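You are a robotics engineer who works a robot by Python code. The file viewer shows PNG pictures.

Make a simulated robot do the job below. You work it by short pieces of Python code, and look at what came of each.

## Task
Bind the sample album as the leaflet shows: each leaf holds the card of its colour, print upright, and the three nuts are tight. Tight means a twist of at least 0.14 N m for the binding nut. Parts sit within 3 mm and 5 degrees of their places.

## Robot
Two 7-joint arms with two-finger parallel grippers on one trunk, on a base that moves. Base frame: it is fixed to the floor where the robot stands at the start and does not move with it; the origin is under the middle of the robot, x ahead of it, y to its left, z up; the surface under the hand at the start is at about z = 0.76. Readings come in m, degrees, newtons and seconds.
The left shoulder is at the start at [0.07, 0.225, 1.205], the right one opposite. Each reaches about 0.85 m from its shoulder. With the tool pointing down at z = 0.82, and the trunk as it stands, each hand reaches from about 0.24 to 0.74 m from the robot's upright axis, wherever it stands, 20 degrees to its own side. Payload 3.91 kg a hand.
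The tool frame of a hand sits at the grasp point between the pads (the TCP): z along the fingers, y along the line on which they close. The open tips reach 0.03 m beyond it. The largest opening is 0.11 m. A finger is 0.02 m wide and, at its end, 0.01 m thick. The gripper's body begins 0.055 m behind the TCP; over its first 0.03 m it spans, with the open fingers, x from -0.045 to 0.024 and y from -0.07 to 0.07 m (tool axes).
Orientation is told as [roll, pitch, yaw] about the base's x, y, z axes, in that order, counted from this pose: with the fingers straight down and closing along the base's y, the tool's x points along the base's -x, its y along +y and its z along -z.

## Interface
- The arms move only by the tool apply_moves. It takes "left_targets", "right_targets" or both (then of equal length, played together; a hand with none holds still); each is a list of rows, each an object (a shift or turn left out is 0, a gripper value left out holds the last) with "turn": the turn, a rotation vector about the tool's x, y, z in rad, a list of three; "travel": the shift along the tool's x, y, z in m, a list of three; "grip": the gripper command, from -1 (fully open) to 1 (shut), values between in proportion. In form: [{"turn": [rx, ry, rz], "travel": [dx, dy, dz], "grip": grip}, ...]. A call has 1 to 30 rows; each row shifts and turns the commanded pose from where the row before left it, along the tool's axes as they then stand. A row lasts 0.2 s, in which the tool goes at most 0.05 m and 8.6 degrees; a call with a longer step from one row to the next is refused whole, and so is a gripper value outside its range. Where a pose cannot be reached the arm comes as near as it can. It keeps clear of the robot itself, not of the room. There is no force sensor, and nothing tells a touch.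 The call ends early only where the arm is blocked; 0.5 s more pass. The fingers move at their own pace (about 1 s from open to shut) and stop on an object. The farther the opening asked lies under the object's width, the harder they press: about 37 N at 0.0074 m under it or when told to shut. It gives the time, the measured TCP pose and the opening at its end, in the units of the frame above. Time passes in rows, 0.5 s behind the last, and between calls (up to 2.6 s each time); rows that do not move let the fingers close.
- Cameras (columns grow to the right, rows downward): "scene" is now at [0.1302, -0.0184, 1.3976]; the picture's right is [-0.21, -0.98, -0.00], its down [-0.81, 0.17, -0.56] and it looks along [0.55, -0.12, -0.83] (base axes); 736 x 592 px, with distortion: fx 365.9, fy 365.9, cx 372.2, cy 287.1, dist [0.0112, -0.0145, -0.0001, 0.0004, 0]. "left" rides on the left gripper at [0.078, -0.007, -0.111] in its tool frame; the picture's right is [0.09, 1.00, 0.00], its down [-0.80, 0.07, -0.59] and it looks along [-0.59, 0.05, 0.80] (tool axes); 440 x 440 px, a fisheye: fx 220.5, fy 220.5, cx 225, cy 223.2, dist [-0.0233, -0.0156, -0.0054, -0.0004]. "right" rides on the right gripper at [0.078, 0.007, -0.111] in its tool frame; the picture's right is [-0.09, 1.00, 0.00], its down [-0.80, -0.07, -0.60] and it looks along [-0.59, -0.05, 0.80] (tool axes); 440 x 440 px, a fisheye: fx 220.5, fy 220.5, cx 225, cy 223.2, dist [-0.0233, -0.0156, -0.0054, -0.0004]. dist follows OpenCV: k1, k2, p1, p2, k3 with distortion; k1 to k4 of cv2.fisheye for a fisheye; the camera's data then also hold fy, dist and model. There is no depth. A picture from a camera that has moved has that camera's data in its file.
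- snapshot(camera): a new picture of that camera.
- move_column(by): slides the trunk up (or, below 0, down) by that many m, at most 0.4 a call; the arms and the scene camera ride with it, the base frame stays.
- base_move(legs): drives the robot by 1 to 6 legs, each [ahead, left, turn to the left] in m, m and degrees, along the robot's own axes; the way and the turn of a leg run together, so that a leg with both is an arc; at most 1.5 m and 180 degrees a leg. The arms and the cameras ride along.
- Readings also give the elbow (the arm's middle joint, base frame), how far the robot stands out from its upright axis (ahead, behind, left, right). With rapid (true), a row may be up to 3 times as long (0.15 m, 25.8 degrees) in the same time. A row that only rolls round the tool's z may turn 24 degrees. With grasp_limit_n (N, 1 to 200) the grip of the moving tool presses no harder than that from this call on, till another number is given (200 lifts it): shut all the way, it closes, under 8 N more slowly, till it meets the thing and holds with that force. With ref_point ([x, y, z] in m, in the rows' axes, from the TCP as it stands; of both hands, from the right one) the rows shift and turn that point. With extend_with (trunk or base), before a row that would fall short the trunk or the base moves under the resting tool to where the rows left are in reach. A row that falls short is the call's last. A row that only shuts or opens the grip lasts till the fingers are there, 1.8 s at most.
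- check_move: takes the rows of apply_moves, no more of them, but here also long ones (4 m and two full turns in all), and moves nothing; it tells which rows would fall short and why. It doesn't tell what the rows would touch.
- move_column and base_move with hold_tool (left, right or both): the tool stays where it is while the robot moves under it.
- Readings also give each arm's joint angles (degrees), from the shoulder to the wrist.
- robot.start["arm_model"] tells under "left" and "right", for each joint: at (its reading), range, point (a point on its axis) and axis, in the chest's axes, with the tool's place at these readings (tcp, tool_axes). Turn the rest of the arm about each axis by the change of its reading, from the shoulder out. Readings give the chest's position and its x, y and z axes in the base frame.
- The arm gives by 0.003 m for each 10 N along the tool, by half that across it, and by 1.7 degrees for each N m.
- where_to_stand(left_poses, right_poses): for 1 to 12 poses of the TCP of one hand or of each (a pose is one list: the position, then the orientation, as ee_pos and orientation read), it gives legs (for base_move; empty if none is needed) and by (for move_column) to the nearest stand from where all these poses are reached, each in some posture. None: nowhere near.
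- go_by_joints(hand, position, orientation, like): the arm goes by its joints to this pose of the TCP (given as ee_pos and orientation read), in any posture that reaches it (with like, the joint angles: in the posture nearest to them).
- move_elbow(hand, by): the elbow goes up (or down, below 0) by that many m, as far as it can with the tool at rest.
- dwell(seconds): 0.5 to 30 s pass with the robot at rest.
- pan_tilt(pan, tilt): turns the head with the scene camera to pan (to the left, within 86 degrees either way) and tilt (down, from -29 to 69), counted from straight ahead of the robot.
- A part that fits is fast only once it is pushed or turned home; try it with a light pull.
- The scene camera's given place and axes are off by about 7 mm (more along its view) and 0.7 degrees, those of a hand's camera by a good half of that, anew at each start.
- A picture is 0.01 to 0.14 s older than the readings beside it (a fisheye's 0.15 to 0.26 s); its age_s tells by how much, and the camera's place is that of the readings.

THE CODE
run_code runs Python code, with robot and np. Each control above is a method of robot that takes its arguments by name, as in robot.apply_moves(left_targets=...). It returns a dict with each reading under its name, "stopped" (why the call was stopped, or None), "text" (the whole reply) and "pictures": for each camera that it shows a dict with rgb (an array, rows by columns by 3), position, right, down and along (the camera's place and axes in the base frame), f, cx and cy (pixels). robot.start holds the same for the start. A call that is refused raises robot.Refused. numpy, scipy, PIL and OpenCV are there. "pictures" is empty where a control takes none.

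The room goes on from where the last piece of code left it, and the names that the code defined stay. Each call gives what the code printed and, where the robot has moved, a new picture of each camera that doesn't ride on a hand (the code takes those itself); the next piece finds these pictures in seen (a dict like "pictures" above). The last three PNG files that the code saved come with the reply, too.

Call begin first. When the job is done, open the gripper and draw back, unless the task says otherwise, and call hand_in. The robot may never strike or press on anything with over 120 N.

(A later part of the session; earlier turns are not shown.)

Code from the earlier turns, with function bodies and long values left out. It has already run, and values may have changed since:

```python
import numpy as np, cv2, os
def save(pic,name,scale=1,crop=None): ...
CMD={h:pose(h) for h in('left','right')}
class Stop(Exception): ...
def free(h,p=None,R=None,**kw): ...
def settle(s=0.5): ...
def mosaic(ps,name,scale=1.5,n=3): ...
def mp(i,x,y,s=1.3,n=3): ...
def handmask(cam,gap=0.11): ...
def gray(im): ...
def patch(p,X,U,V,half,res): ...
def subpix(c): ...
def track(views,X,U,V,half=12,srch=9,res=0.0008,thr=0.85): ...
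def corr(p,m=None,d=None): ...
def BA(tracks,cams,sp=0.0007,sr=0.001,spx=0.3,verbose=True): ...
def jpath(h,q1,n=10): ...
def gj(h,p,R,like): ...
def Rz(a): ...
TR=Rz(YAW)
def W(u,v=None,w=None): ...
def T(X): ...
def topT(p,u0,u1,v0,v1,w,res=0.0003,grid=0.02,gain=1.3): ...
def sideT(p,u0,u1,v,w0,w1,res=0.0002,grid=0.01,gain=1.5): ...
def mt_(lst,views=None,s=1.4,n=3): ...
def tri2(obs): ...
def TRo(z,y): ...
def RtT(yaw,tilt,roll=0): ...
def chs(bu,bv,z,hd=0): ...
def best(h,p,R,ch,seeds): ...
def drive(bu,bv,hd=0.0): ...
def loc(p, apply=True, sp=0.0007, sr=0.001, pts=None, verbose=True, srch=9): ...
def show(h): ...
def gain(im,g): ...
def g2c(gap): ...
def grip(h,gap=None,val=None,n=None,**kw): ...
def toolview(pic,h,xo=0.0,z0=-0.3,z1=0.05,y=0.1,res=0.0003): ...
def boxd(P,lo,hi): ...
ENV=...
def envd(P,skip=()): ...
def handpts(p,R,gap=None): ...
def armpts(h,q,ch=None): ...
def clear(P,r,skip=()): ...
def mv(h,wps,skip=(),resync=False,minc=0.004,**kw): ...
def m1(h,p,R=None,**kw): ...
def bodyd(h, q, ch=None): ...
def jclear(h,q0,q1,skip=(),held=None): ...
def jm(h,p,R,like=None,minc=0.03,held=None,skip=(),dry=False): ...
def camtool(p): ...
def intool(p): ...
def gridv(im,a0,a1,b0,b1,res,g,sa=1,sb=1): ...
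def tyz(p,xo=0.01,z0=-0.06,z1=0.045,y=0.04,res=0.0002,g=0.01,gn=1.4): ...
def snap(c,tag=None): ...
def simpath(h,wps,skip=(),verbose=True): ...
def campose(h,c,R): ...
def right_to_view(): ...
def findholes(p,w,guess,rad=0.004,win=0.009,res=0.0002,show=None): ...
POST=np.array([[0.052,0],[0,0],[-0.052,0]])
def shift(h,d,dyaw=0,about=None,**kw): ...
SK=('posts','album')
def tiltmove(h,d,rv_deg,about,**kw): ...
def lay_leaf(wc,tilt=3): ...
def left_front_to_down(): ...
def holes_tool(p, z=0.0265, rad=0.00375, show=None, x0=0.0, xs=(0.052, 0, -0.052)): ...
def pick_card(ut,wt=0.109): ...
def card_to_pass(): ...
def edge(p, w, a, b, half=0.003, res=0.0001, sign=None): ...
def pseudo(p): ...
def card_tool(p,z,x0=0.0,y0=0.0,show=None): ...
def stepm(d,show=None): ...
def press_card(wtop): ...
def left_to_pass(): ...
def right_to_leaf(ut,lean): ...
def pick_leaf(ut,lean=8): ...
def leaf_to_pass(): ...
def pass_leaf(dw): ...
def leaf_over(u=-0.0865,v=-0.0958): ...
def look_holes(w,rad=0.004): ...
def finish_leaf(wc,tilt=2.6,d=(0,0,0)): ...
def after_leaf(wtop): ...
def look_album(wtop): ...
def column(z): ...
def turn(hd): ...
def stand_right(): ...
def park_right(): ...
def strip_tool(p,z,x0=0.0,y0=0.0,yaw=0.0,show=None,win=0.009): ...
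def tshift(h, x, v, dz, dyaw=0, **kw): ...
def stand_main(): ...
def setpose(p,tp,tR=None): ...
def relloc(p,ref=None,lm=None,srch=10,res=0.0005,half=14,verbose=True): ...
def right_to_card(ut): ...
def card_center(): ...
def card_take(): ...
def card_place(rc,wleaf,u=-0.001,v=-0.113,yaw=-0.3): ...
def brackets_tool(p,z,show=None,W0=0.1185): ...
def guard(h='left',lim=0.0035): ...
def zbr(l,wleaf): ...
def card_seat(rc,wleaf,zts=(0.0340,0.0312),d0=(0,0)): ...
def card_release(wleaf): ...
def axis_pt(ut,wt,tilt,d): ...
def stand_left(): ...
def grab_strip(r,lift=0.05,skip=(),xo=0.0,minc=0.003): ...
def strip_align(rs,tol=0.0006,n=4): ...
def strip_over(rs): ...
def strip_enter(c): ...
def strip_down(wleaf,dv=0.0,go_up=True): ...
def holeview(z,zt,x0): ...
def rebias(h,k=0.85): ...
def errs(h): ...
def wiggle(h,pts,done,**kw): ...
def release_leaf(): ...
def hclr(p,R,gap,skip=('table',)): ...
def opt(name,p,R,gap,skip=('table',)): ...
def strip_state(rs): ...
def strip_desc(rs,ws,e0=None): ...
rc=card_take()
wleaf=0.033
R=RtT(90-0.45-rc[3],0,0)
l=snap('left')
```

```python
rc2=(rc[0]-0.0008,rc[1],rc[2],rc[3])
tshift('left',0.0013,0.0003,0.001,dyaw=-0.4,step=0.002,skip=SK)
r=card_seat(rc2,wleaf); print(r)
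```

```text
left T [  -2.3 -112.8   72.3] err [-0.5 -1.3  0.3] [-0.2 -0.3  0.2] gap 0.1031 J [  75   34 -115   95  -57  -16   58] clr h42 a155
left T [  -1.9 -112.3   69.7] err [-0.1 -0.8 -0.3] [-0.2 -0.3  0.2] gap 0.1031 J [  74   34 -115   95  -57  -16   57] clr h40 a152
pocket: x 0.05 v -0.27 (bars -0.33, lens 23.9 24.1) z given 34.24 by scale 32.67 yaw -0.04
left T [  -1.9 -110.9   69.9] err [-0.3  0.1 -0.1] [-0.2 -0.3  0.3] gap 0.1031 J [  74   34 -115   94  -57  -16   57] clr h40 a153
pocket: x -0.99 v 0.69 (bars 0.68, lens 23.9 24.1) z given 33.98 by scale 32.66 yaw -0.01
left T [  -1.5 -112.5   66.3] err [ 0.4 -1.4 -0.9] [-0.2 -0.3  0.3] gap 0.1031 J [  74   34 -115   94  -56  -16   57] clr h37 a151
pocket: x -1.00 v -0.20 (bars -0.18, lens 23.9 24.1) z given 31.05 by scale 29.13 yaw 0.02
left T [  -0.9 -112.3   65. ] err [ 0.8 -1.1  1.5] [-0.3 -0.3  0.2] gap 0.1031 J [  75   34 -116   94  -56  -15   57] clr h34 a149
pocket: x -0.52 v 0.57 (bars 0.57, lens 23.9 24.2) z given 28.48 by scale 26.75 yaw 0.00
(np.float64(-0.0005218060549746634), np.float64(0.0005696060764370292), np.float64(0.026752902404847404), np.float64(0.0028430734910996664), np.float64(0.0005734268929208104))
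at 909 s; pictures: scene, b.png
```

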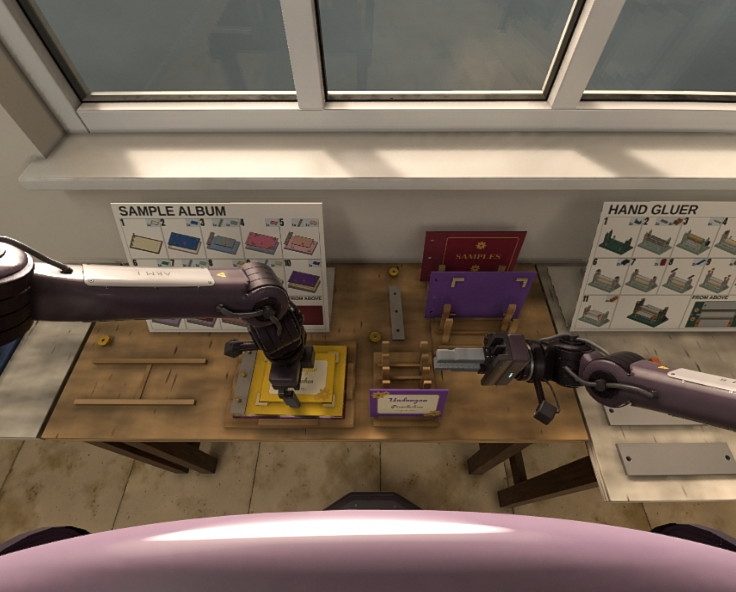

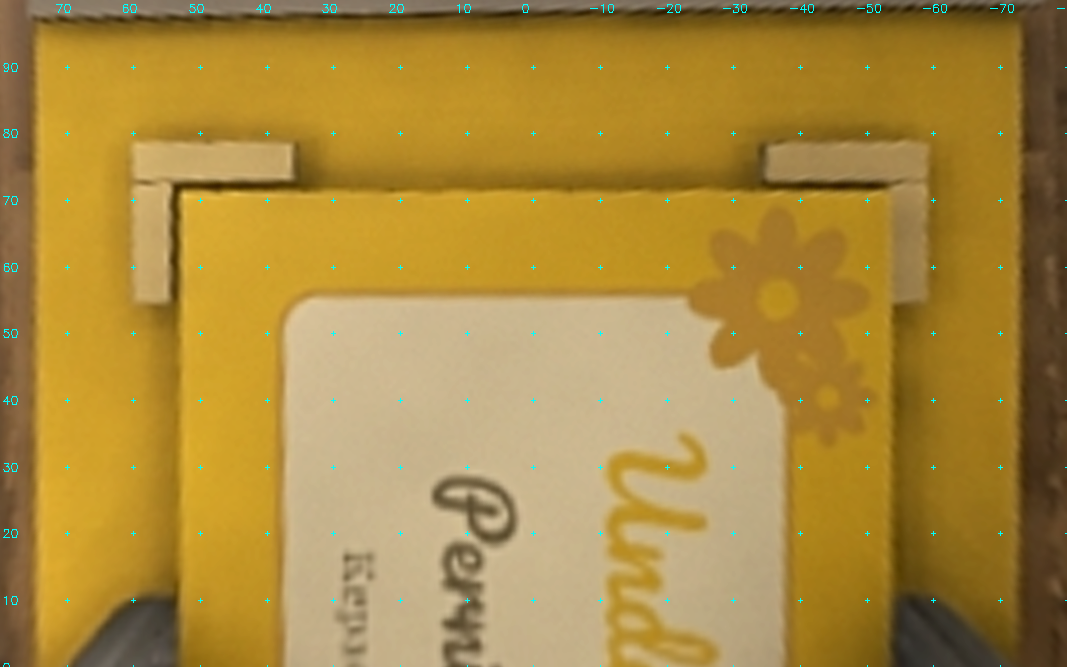

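```python
card_release(wleaf)
```

```text
left T [  -0.9 -112.2   65. ] err [ 0.8 -1.   1. ] [-0.3 -0.3  0.2] gap 0.1031 J [  75   34 -116   94  -56  -15   57] clr h34 a149
left gap 0.11 None
left T [  -2.2 -110.5  113.7] err [-0.4  0.7 -0.3] [-0.3 -0.3  0.3] gap 0.11 J [  80   37 -113  101  -62  -14   61] clr h51 a186
left T [  -0.6 -113.2  103.2] err [ 0.4 -1.2  0.2] [ 0.  -0.4  0.1] gap 0.11 J [  86   32 -124  101  -54  -10  -24] clr h73 a177
left gap 0.0001 None
left T [  -1.4 -111.6   80.1] err [-0.4  0.4 -0.9] [-0.1 -0.2 -0.1] gap 0.0001 J [  84   31 -125   98  -52  -11  -26] clr h51 a160
left T [  -0.2 -112.7   66.8] err [ 0.8 -0.7  3.8] [-0.1 -0.2 -0.1] gap 0.0001 J [  80   31 -122   95  -52  -12  -29] clr h33 a150
left T [  -1.8 -113.6   94.9] err [-0.8 -1.6 -1.1] [-0.1 -0.3  0. ] gap 0.0001 J [  83   34 -121   99  -56  -12  -27] clr h49 a172
left gap 0.1101 None
left T [  -8.9 -100.6  115.5] err [ 1.1 -0.6  0.5] [-0.4  0.1  0. ] gap 0.1101 J [  84   41 -123  112  -51  -32  -20] clr h41 a187
loc left 3 d mm [ 0.8 -0.8  0.6] deg [-0.03 -0.03 -0.  ] px 0.26
at 922 s; pictures: scene, b.png, a.png
```

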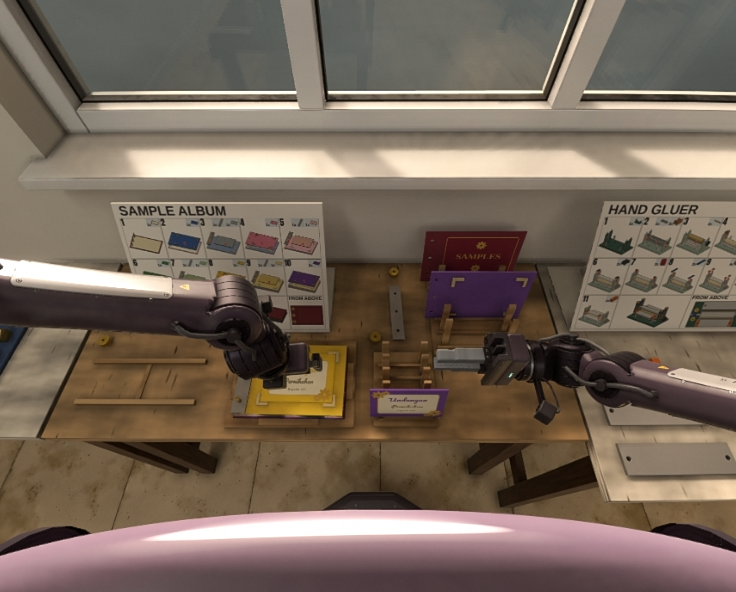

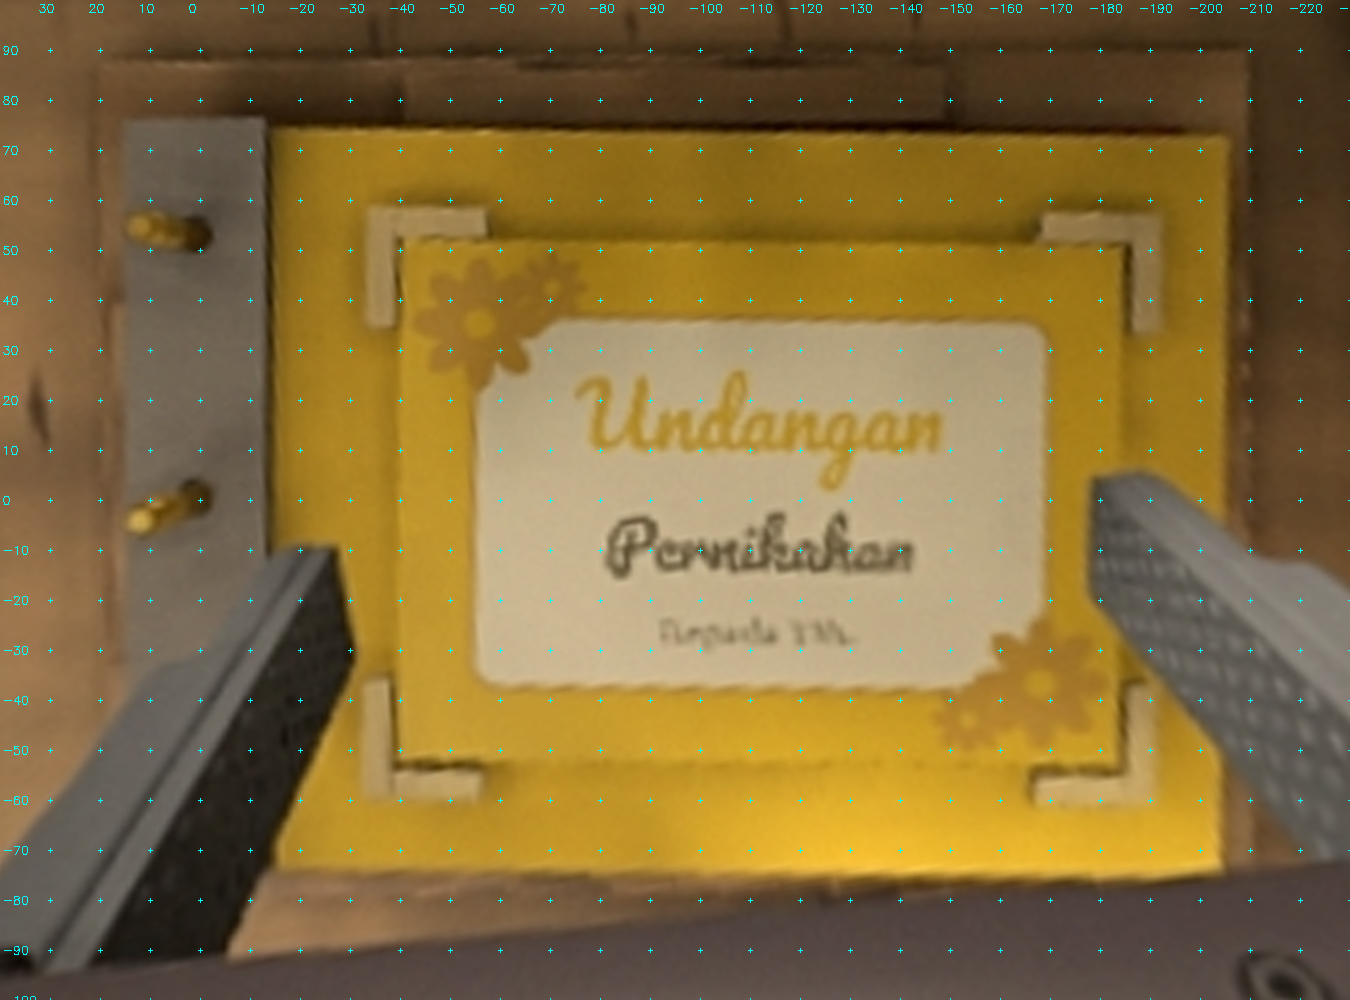

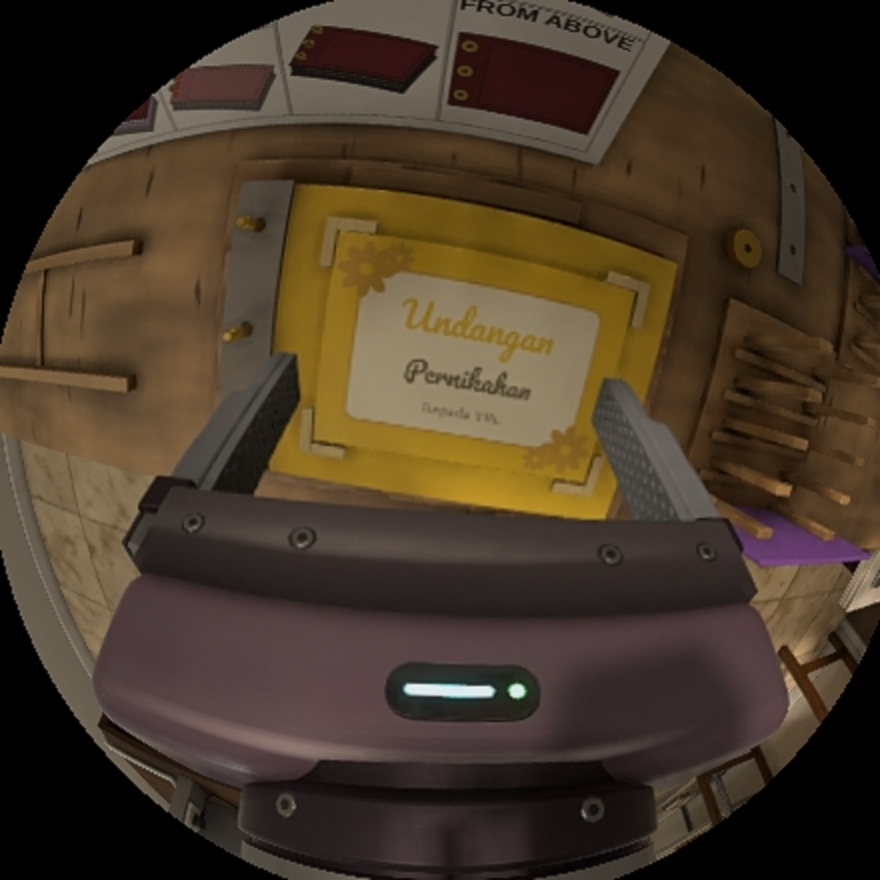

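```python
left_to_pass(); rebias('right'); right_to_leaf(0.186,8)
save(snap('right'),'a.png',2)
```

```text
left gap 0.0299 None
left T [ -19.6 -128.1  300.7] err [0.4 1.9 0.7] [-0.2 -0.2  0.1] gap 0.0299 J [  66   72 -110  106   11   57  -35] clr h101 a189
rebias right [-0.6  1.9  1.3]
right gap 0.0201 None
right T [ 165.4 -496.   249.2] err [-0.6  0.  -0.8] [-0.   0.5  0.2] gap 0.0201 J [ 103   24 -129   65  -70   30   41] clr h56 a105
right T [ 191.9 -495.1  204.1] err [-0.2  0.9 -0.9] [-0.   0.2  0.2] gap 0.0201 J [  96   17 -132   52  -67   34   37] clr h16 a56
at 935 s; pictures: scene, b.png, a.png
```

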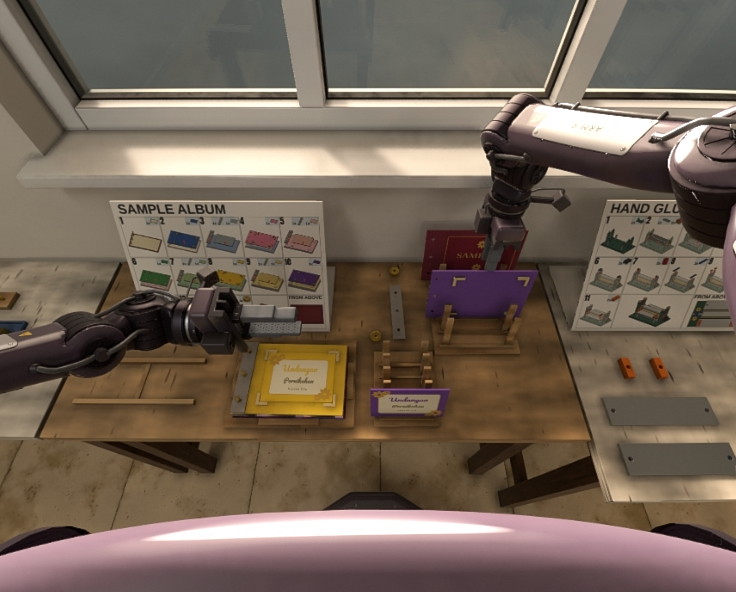

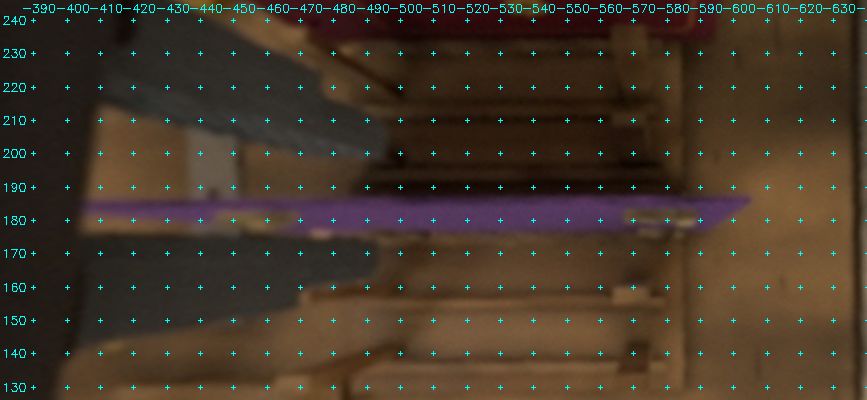

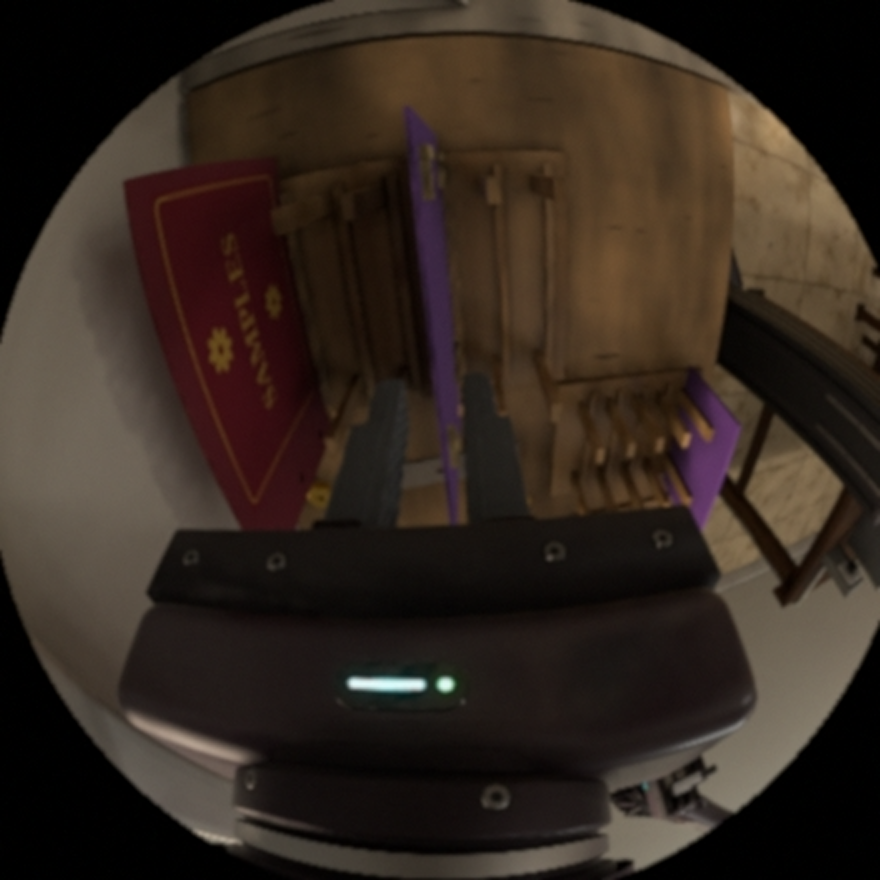

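```python
pick_leaf(0.1858)
ENV['leaves'][0][0]=0.265
save(snap('right'),'a.png',1.5)
```

```text
right T [ 184.6 -496.5  164.8] err [-0.1 -0.5 -2.2] [-0.   0.2  0.2] gap 0.0201 J [  90   17 -128   48  -66   29   35] clr h32 a37
right T [ 182.7 -497.   166.2] err [ 0.  -1.  -0.8] [-0.   0.2  0.1] gap 0.0201 J [  90   18 -128   49  -66   28   36] clr h40 a40
right gap 0.0013 None
right T [ 185.7 -496.7  185.4] err [ 0.2 -0.7 -1.6] [-0.   0.2  0.2] gap 0.0013 J [  92   18 -127   50  -69   29   35] clr h34 a46
right T [ 182.8 -496.2  343.1] err [ 0.1 -0.2 -1.9] [-0.   0.2  0.3] gap 0.0013 J [ 114   29 -124   72  -76   26   41] clr h36 a190
at 943 s; pictures: scene, a.png
```

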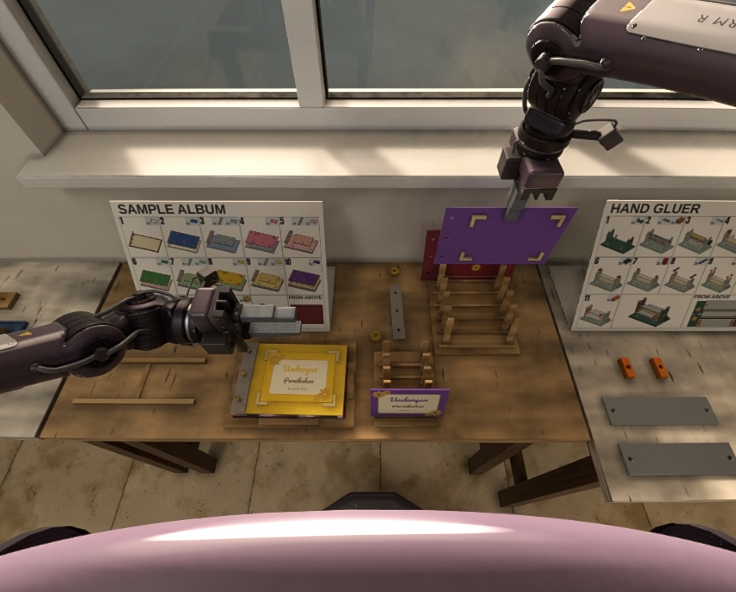

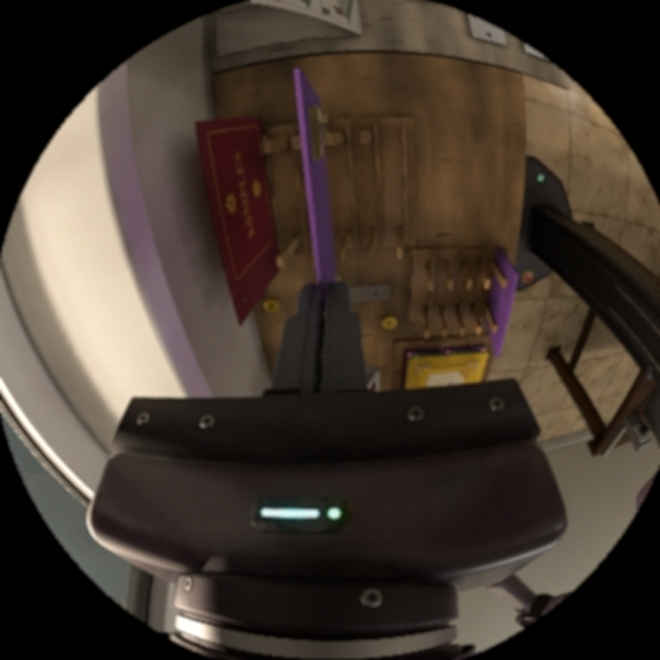

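```python
rebias('right'); rebias('left')
leaf_to_pass()
```

```text
rebias right [ 0.1 -0.2 -0.9]
rebias left [0.  2.6 2. ]
right T [ -19.3 -359.3  300.3] err [0.7 0.7 0.3] [-0.1 -0.2 -0.3] gap 0.0013 J [ 56  71 -97 111   4  49 142] clr h63 a179
left T [ -19.5 -188.1  299.7] err [ 0.5 -0.6 -0.8] [-0.2 -0.2 -0.3] gap 0.0299 J [  66   66 -109  110   10   48  -34] clr h171 a180
at 952 s; pictures: scene, a.png, b.png
```

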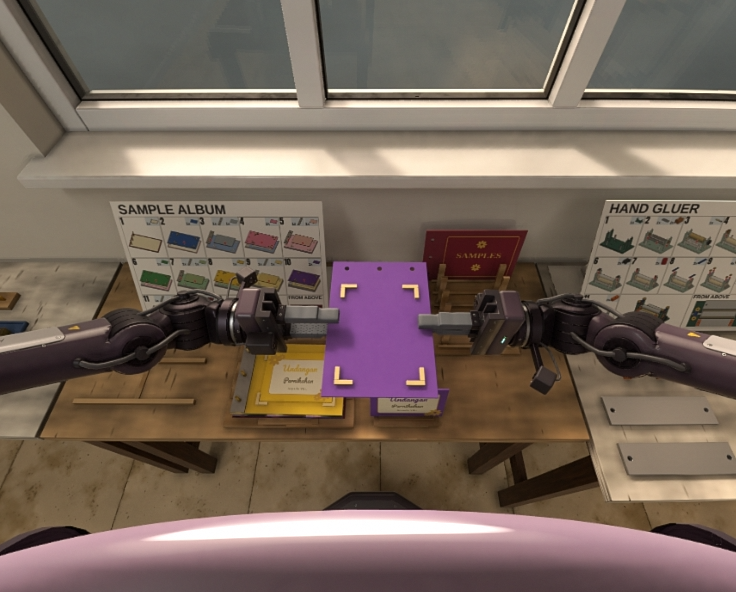

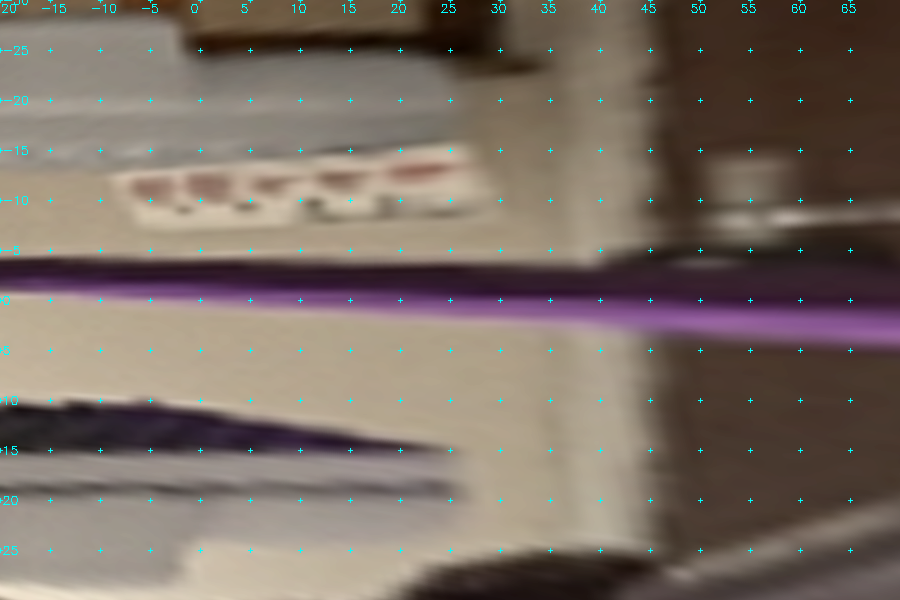

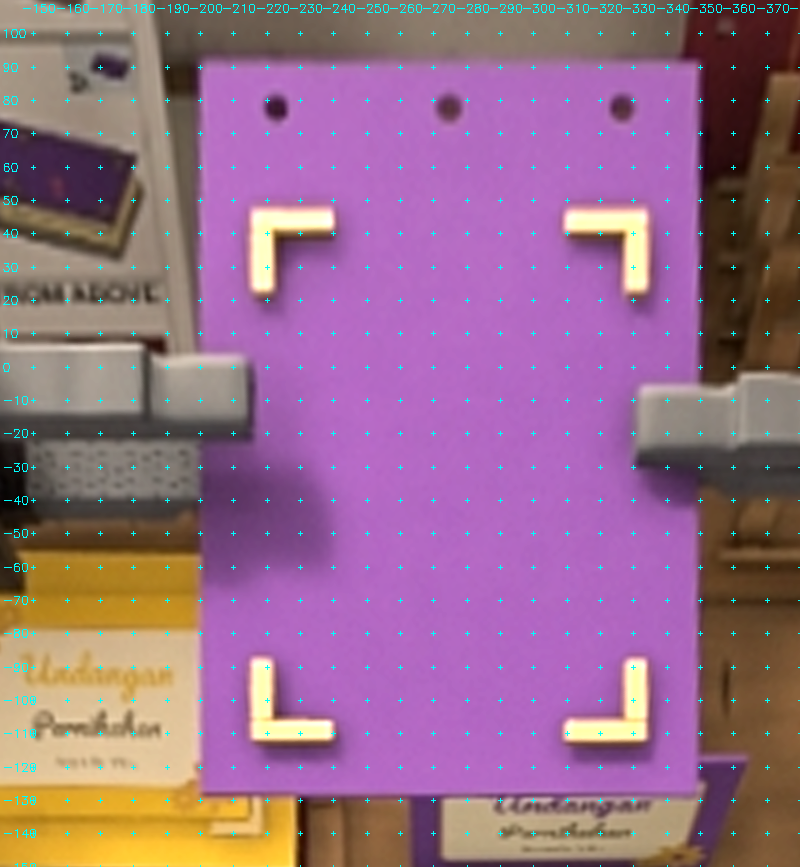

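```python
shift('left',(0,-0.0018,0))
pass_leaf(0.0002)
s=snap('scene'); save(topT(s,-0.15,0.11,-0.38,-0.14,0.301,res=0.0003,grid=0.01),'c.png')
leaf_over(u=-0.0870,v=-0.0970)
c,yaw=look_holes(0.066)
```

```text
left T [ -20.7 -190.3  298.8] err [-0.7 -1.  -1.7] [-0.2 -0.2 -0.3] gap 0.0299 J [  66   66 -109  110   10   48  -34] clr h171 a181
left T [ -20.8 -190.3  298.8] err [-0.8 -1.  -1.9] [-0.2 -0.2 -0.3] gap 0.0299 J [  66   66 -109  110   10   48  -34] clr h171 a181
left gap 0.0009 None
right gap 0.0302 None
right T [ -20.1 -437.9  297.4] err [-0.1  2.1 -2.6] [ 0.1 -0.1 -0.3] gap 0.0302 J [ 54  79 -95 107   3  61 142] clr h132 a180
left T [ -87.4 -100.    98.1] err [-0.4 -3.  -1.9] [-0.   0.2  0. ] gap 0.0009 J [-12  33 -74  87  80  11 -54] clr h16 a136
left T [-88.1 -97.1  64.7] err [-1.1 -0.1 -1.3] [-0.1  0.2 -0.1] gap 0.0009 J [-16  26 -66  78  75  18 -50] clr h28 a121
right gap 0.1103 None
right T [ -20.1 -400.   309.1] err [-0.1  0.  -0.9] [ 0.  -0.1  0.1] gap 0.1103 J [  76   74 -120  110   15   55  -31] clr h126 a187
right T [ -19.9 -118.9  218.3] err [ 0.1  1.1 -1.7] [0.  0.2 0.1] gap 0.1103 J [  93    8 -114  101  -37   -8  -80] clr h130 a221
right T [-16.5 -26.7 106. ] err [ 0.1  1.5 -2.1] [ 0.   0.2 -0.3] gap 0.1103 J [  75  -15 -117   66  -38   -6  -87] clr h25 a170
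loc right 11 d mm [-0.5  0.5  0.1] deg [ 0.03  0.01 -0.03] px 0.17
holes [[49.3, 1.5], [-2.3, 1.5], [-54.0, 1.4]] c [-2.33  1.49] yaw 0.05
at 978 s; pictures: scene, c.png, a.png, b.png
```

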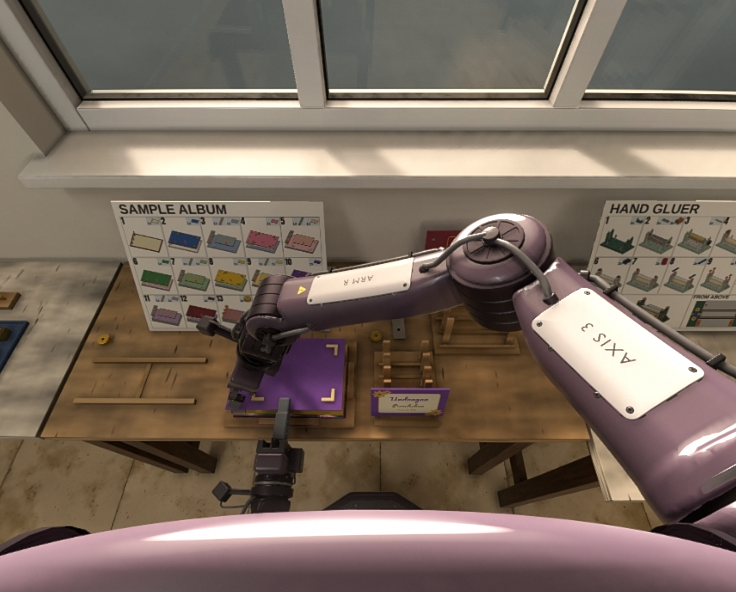

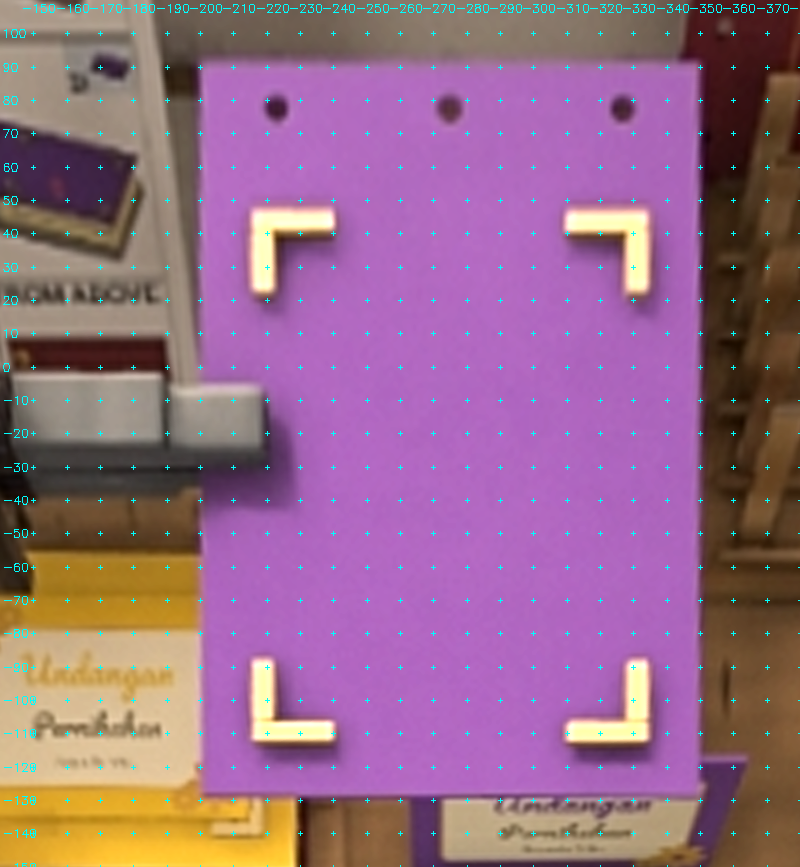

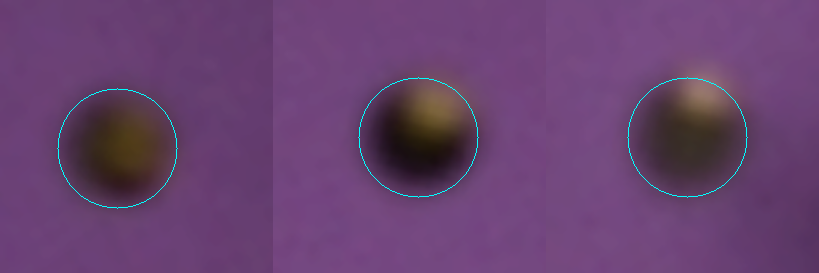

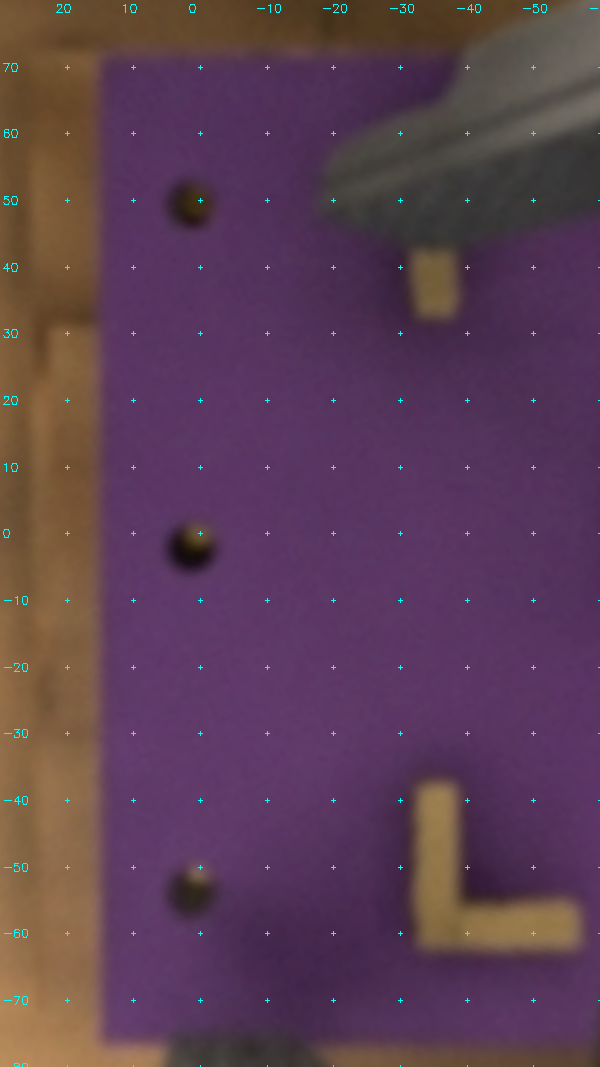

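```python
shift('left',(0.0021,-0.0012,-0.0012),step=0.002,skip=SK); settle(); guard()
c,yaw=look_holes(0.0637)
```

```text
left T [ -85.  -101.    63.2] err [-0.1 -2.8 -1.6] [-0.3  0.3 -0.2] gap 0.0009 J [-18  25 -62  78  72  21 -52] clr h26 a117
loc right 11 d mm [-0.5  0.5  0.1] deg [ 0.04 -0.   -0.05] px 0.21
holes [[52.0, -2.0], [-0.1, -2.1], [-52.0, -1.7]] c [-0.04 -1.92] yaw -0.13
at 980 s; pictures: scene, a.png, b.png
```

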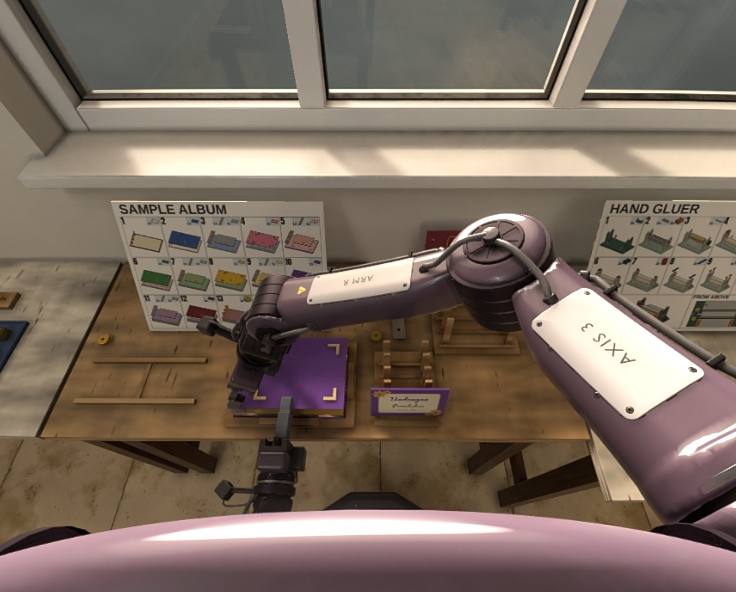

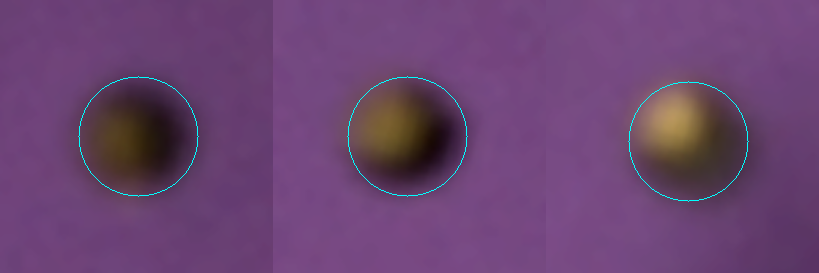

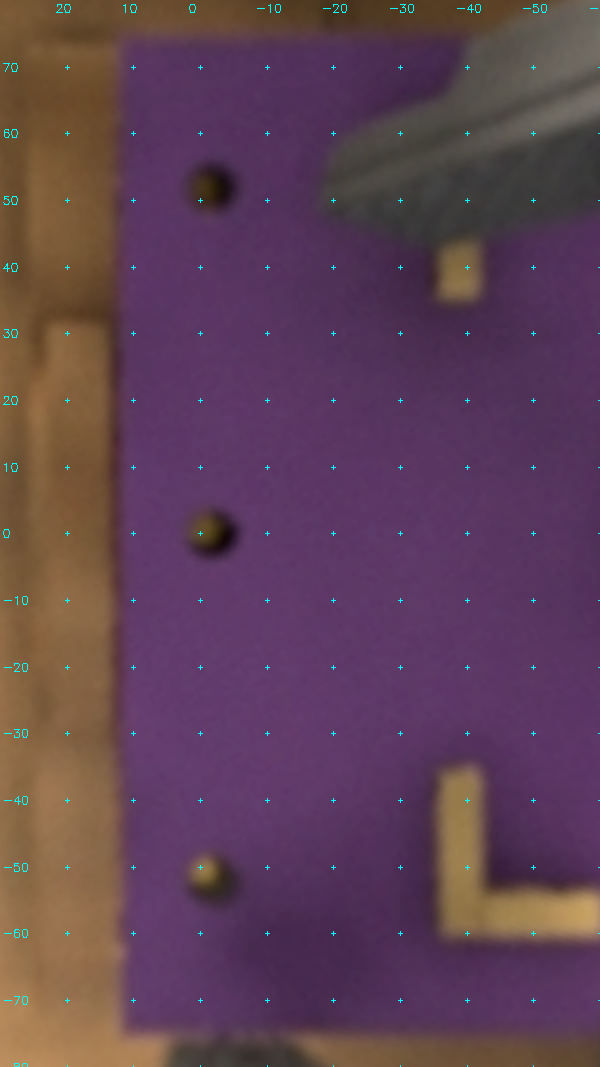

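```python
def leaf_align(w,tol=0.00045,n=6,k=0.45,rad=0.004):
    for i in range(n):
        settle(); r_=snap('right'); loc(r_); h=findholes(r_,w,POST,rad=rad,show='a.png'); c=h.mean(0); yaw=np.degrees(np.arctan2(h[0,1]-h[2,1],h[0,0]-h[2,0]))
        print('  holes c',np.round(c*1e3,2),'yaw %.2f span %.2f'%(yaw,np.linalg.norm(h[0]-h[2])*1e3))
        if np.linalg.norm(c)<tol and abs(yaw)<0.3: break
        if np.linalg.norm(c)>0.004: raise Stop('off')
        shift('left',(-c[0]*k,-c[1]*k,0),dyaw=-yaw*0.6 if abs(yaw)>0.2 else 0,about=(0,0,w),step=0.002,skip=SK); guard('left',0.0045)
    save(topT(r_,-0.08,0.08,-0.06,0.03,w,res=0.00015,grid=0.01),'b.png'); return c,yaw
c,yaw=leaf_align(0.0637)
```

```text
loc right 11 d mm [-0.5  0.5  0.1] deg [ 0.03  0.   -0.03] px 0.18
  holes c [-0.13 -1.76] yaw -0.01 span 103.95
left T [-83.9 -98.6  62.2] err [ 1.  -1.1 -2.6] [-0.3  0.3 -0.1] gap 0.0009 J [-19  24 -60  78  71  22 -53] clr h26 a116
loc right 11 d mm [-0.6  0.5  0.1] deg [ 0.03  0.01 -0.03] px 0.18
  holes c [ 0.71 -0.89] yaw -0.10 span 103.73
left T [-83.8 -98.6  62.4] err [ 1.4 -1.6 -2.4] [-0.2  0.1 -0.1] gap 0.0009 J [-19  25 -60  78  71  22 -53] clr h26 a116
loc right 11 d mm [-0.5  0.5  0.1] deg [ 0.03  0.   -0.03] px 0.19
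  holes c [ 0.66 -0.8 ] yaw 0.11 span 103.94
left T [-83.1 -96.9  63.6] err [ 2.3 -0.3 -1.2] [-0.2  0.2 -0.2] gap 0.0009 J [-19  25 -60  78  71  22 -53] clr h27 a116
loc right 11 d mm [-0.5  0.5  0.1] deg [ 0.03  0.   -0.03] px 0.19
  holes c [0.47 0.05] yaw 0.07 span 104.00
left T [-84.8 -98.4  62.1] err [ 0.9 -1.7 -2.7] [-0.2  0.2 -0.2] gap 0.0009 J [-19  25 -60  79  71  22 -53] clr h27 a117
loc right 11 d mm [-0.5  0.5  0. ] deg [ 0.03  0.   -0.03] px 0.18
  holes c [-0.04  0.21] yaw 0.14 span 104.09
at 985 s; pictures: scene, a.png, b.png
```

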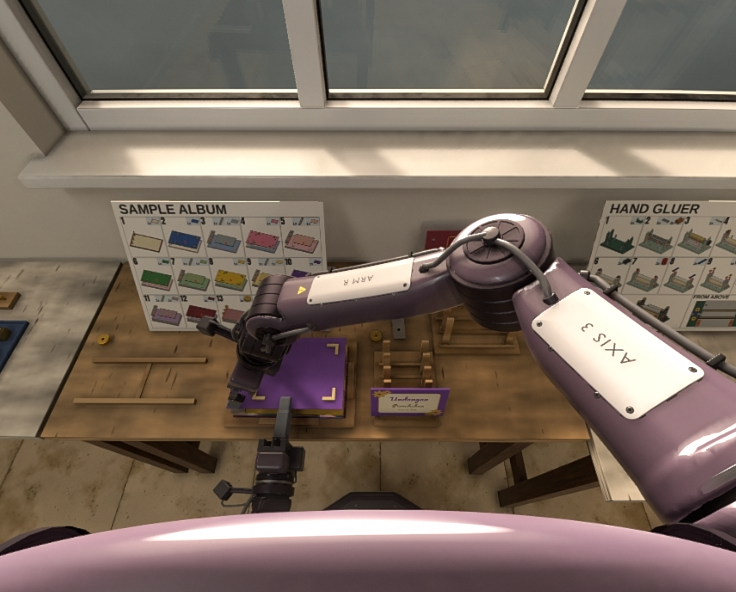

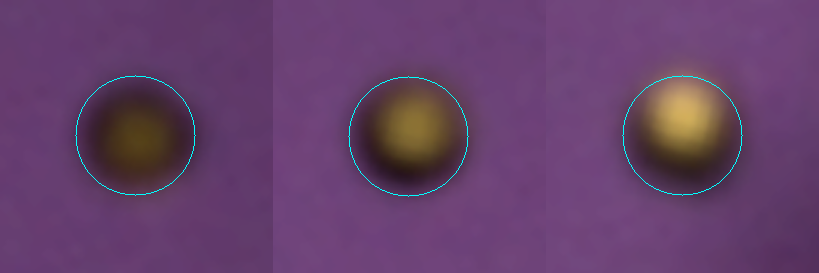

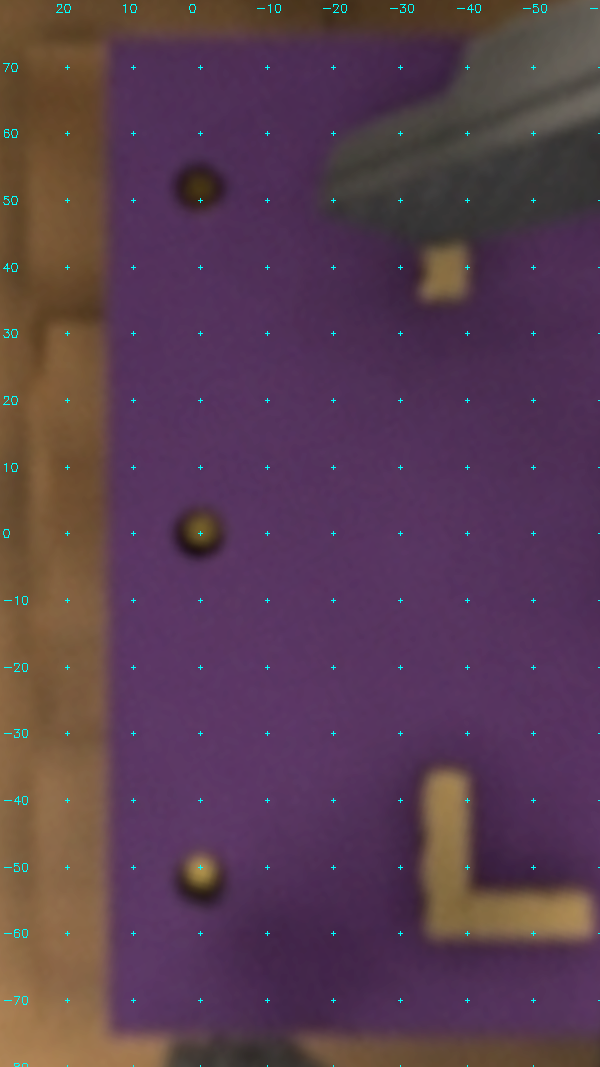

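```python
p_,R_=CMD['left']; CMD['left']=(p_+TR@np.array([0.001,-0.0012,-0.002]),R_)
shift('left',(0,0,-0.004),step=0.002,skip=SK); guard()
shift('left',(0,0,-0.0045),step=0.002,skip=SK); settle(); guard()
c,yaw=look_holes(0.0553); mosaic([snap('left')['rgb'][:260,90:350]],'c.png',3,1)
```

```text
left T [-85.4 -98.4  59.9] err [-0.7 -0.5  1.1] [ 0.   0.1 -0.1] gap 0.0009 J [-19  24 -59  77  71  22 -52] clr h26 a116
left T [-86.2 -98.6  54.5] err [-1.5 -0.8  0.2] [-0.1  0.2 -0.2] gap 0.0009 J [-19  23 -59  76  71  23 -52] clr h26 a115
loc right 11 d mm [-0.4  0.4  0.1] deg [ 0.03 -0.   -0.05] px 0.21
holes [[51.6, -0.1], [-0.5, -0.3], [-52.5, 0.1]] c [-0.47 -0.11] yaw -0.13
at 987 s; pictures: scene, a.png, b.png, c.png
```

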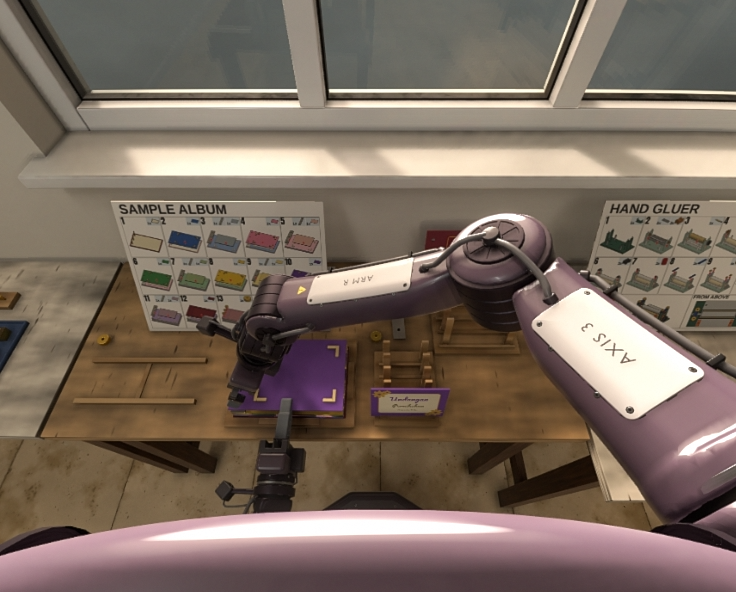

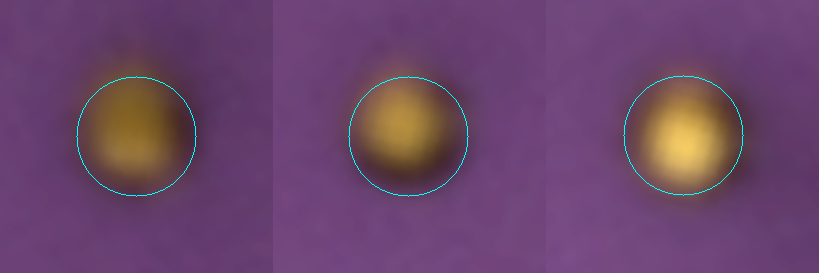

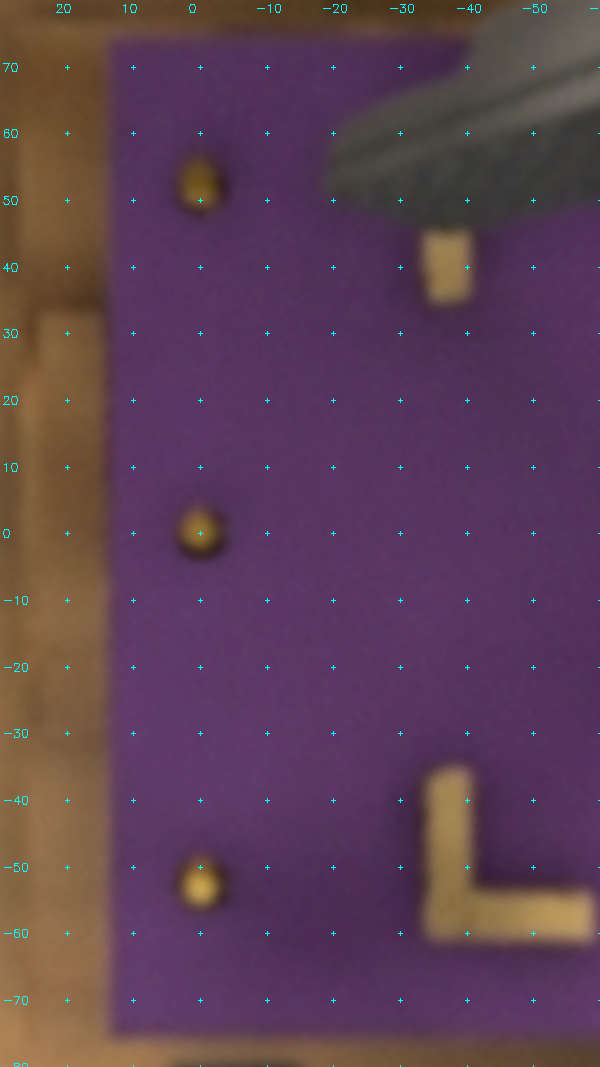

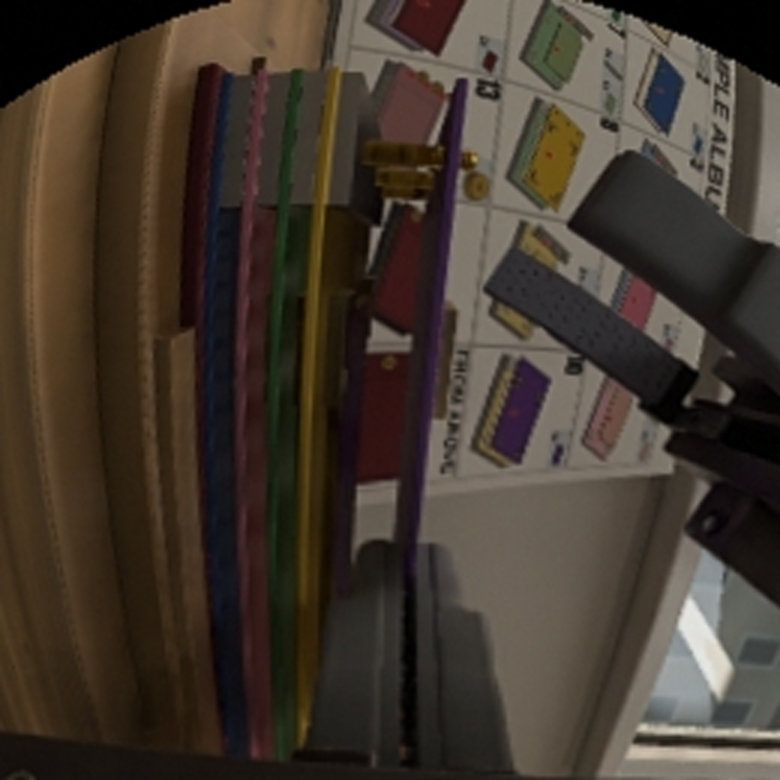

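```python
lay_leaf(0.044,2.6); settle(); guard('left',0.0045); print(errs('left'))
r_=snap('right'); loc(r_); save(topT(r_,-0.08,0.08,-0.06,0.03,0.045,res=0.00015,grid=0.01),'b.png')
mosaic([snap('left')['rgb'][:260,90:350]],'a.png',3,1)
```

```text
left T [-86.5 -97.6  49.2] err [-1.9  0.3  1.4] [ 0.4 -0.9 -0.2] gap 0.001 J [-19  24 -59  76  70  22 -52] clr h28 a114
(array([-1.9205,  0.2754,  1.0592]), array([ 0.4986, -0.9008, -0.1839]))
loc right 11 d mm [-0.5  0.5  0. ] deg [ 0.02  0.   -0.03] px 0.17
at 988 s; pictures: scene, b.png, a.png
```

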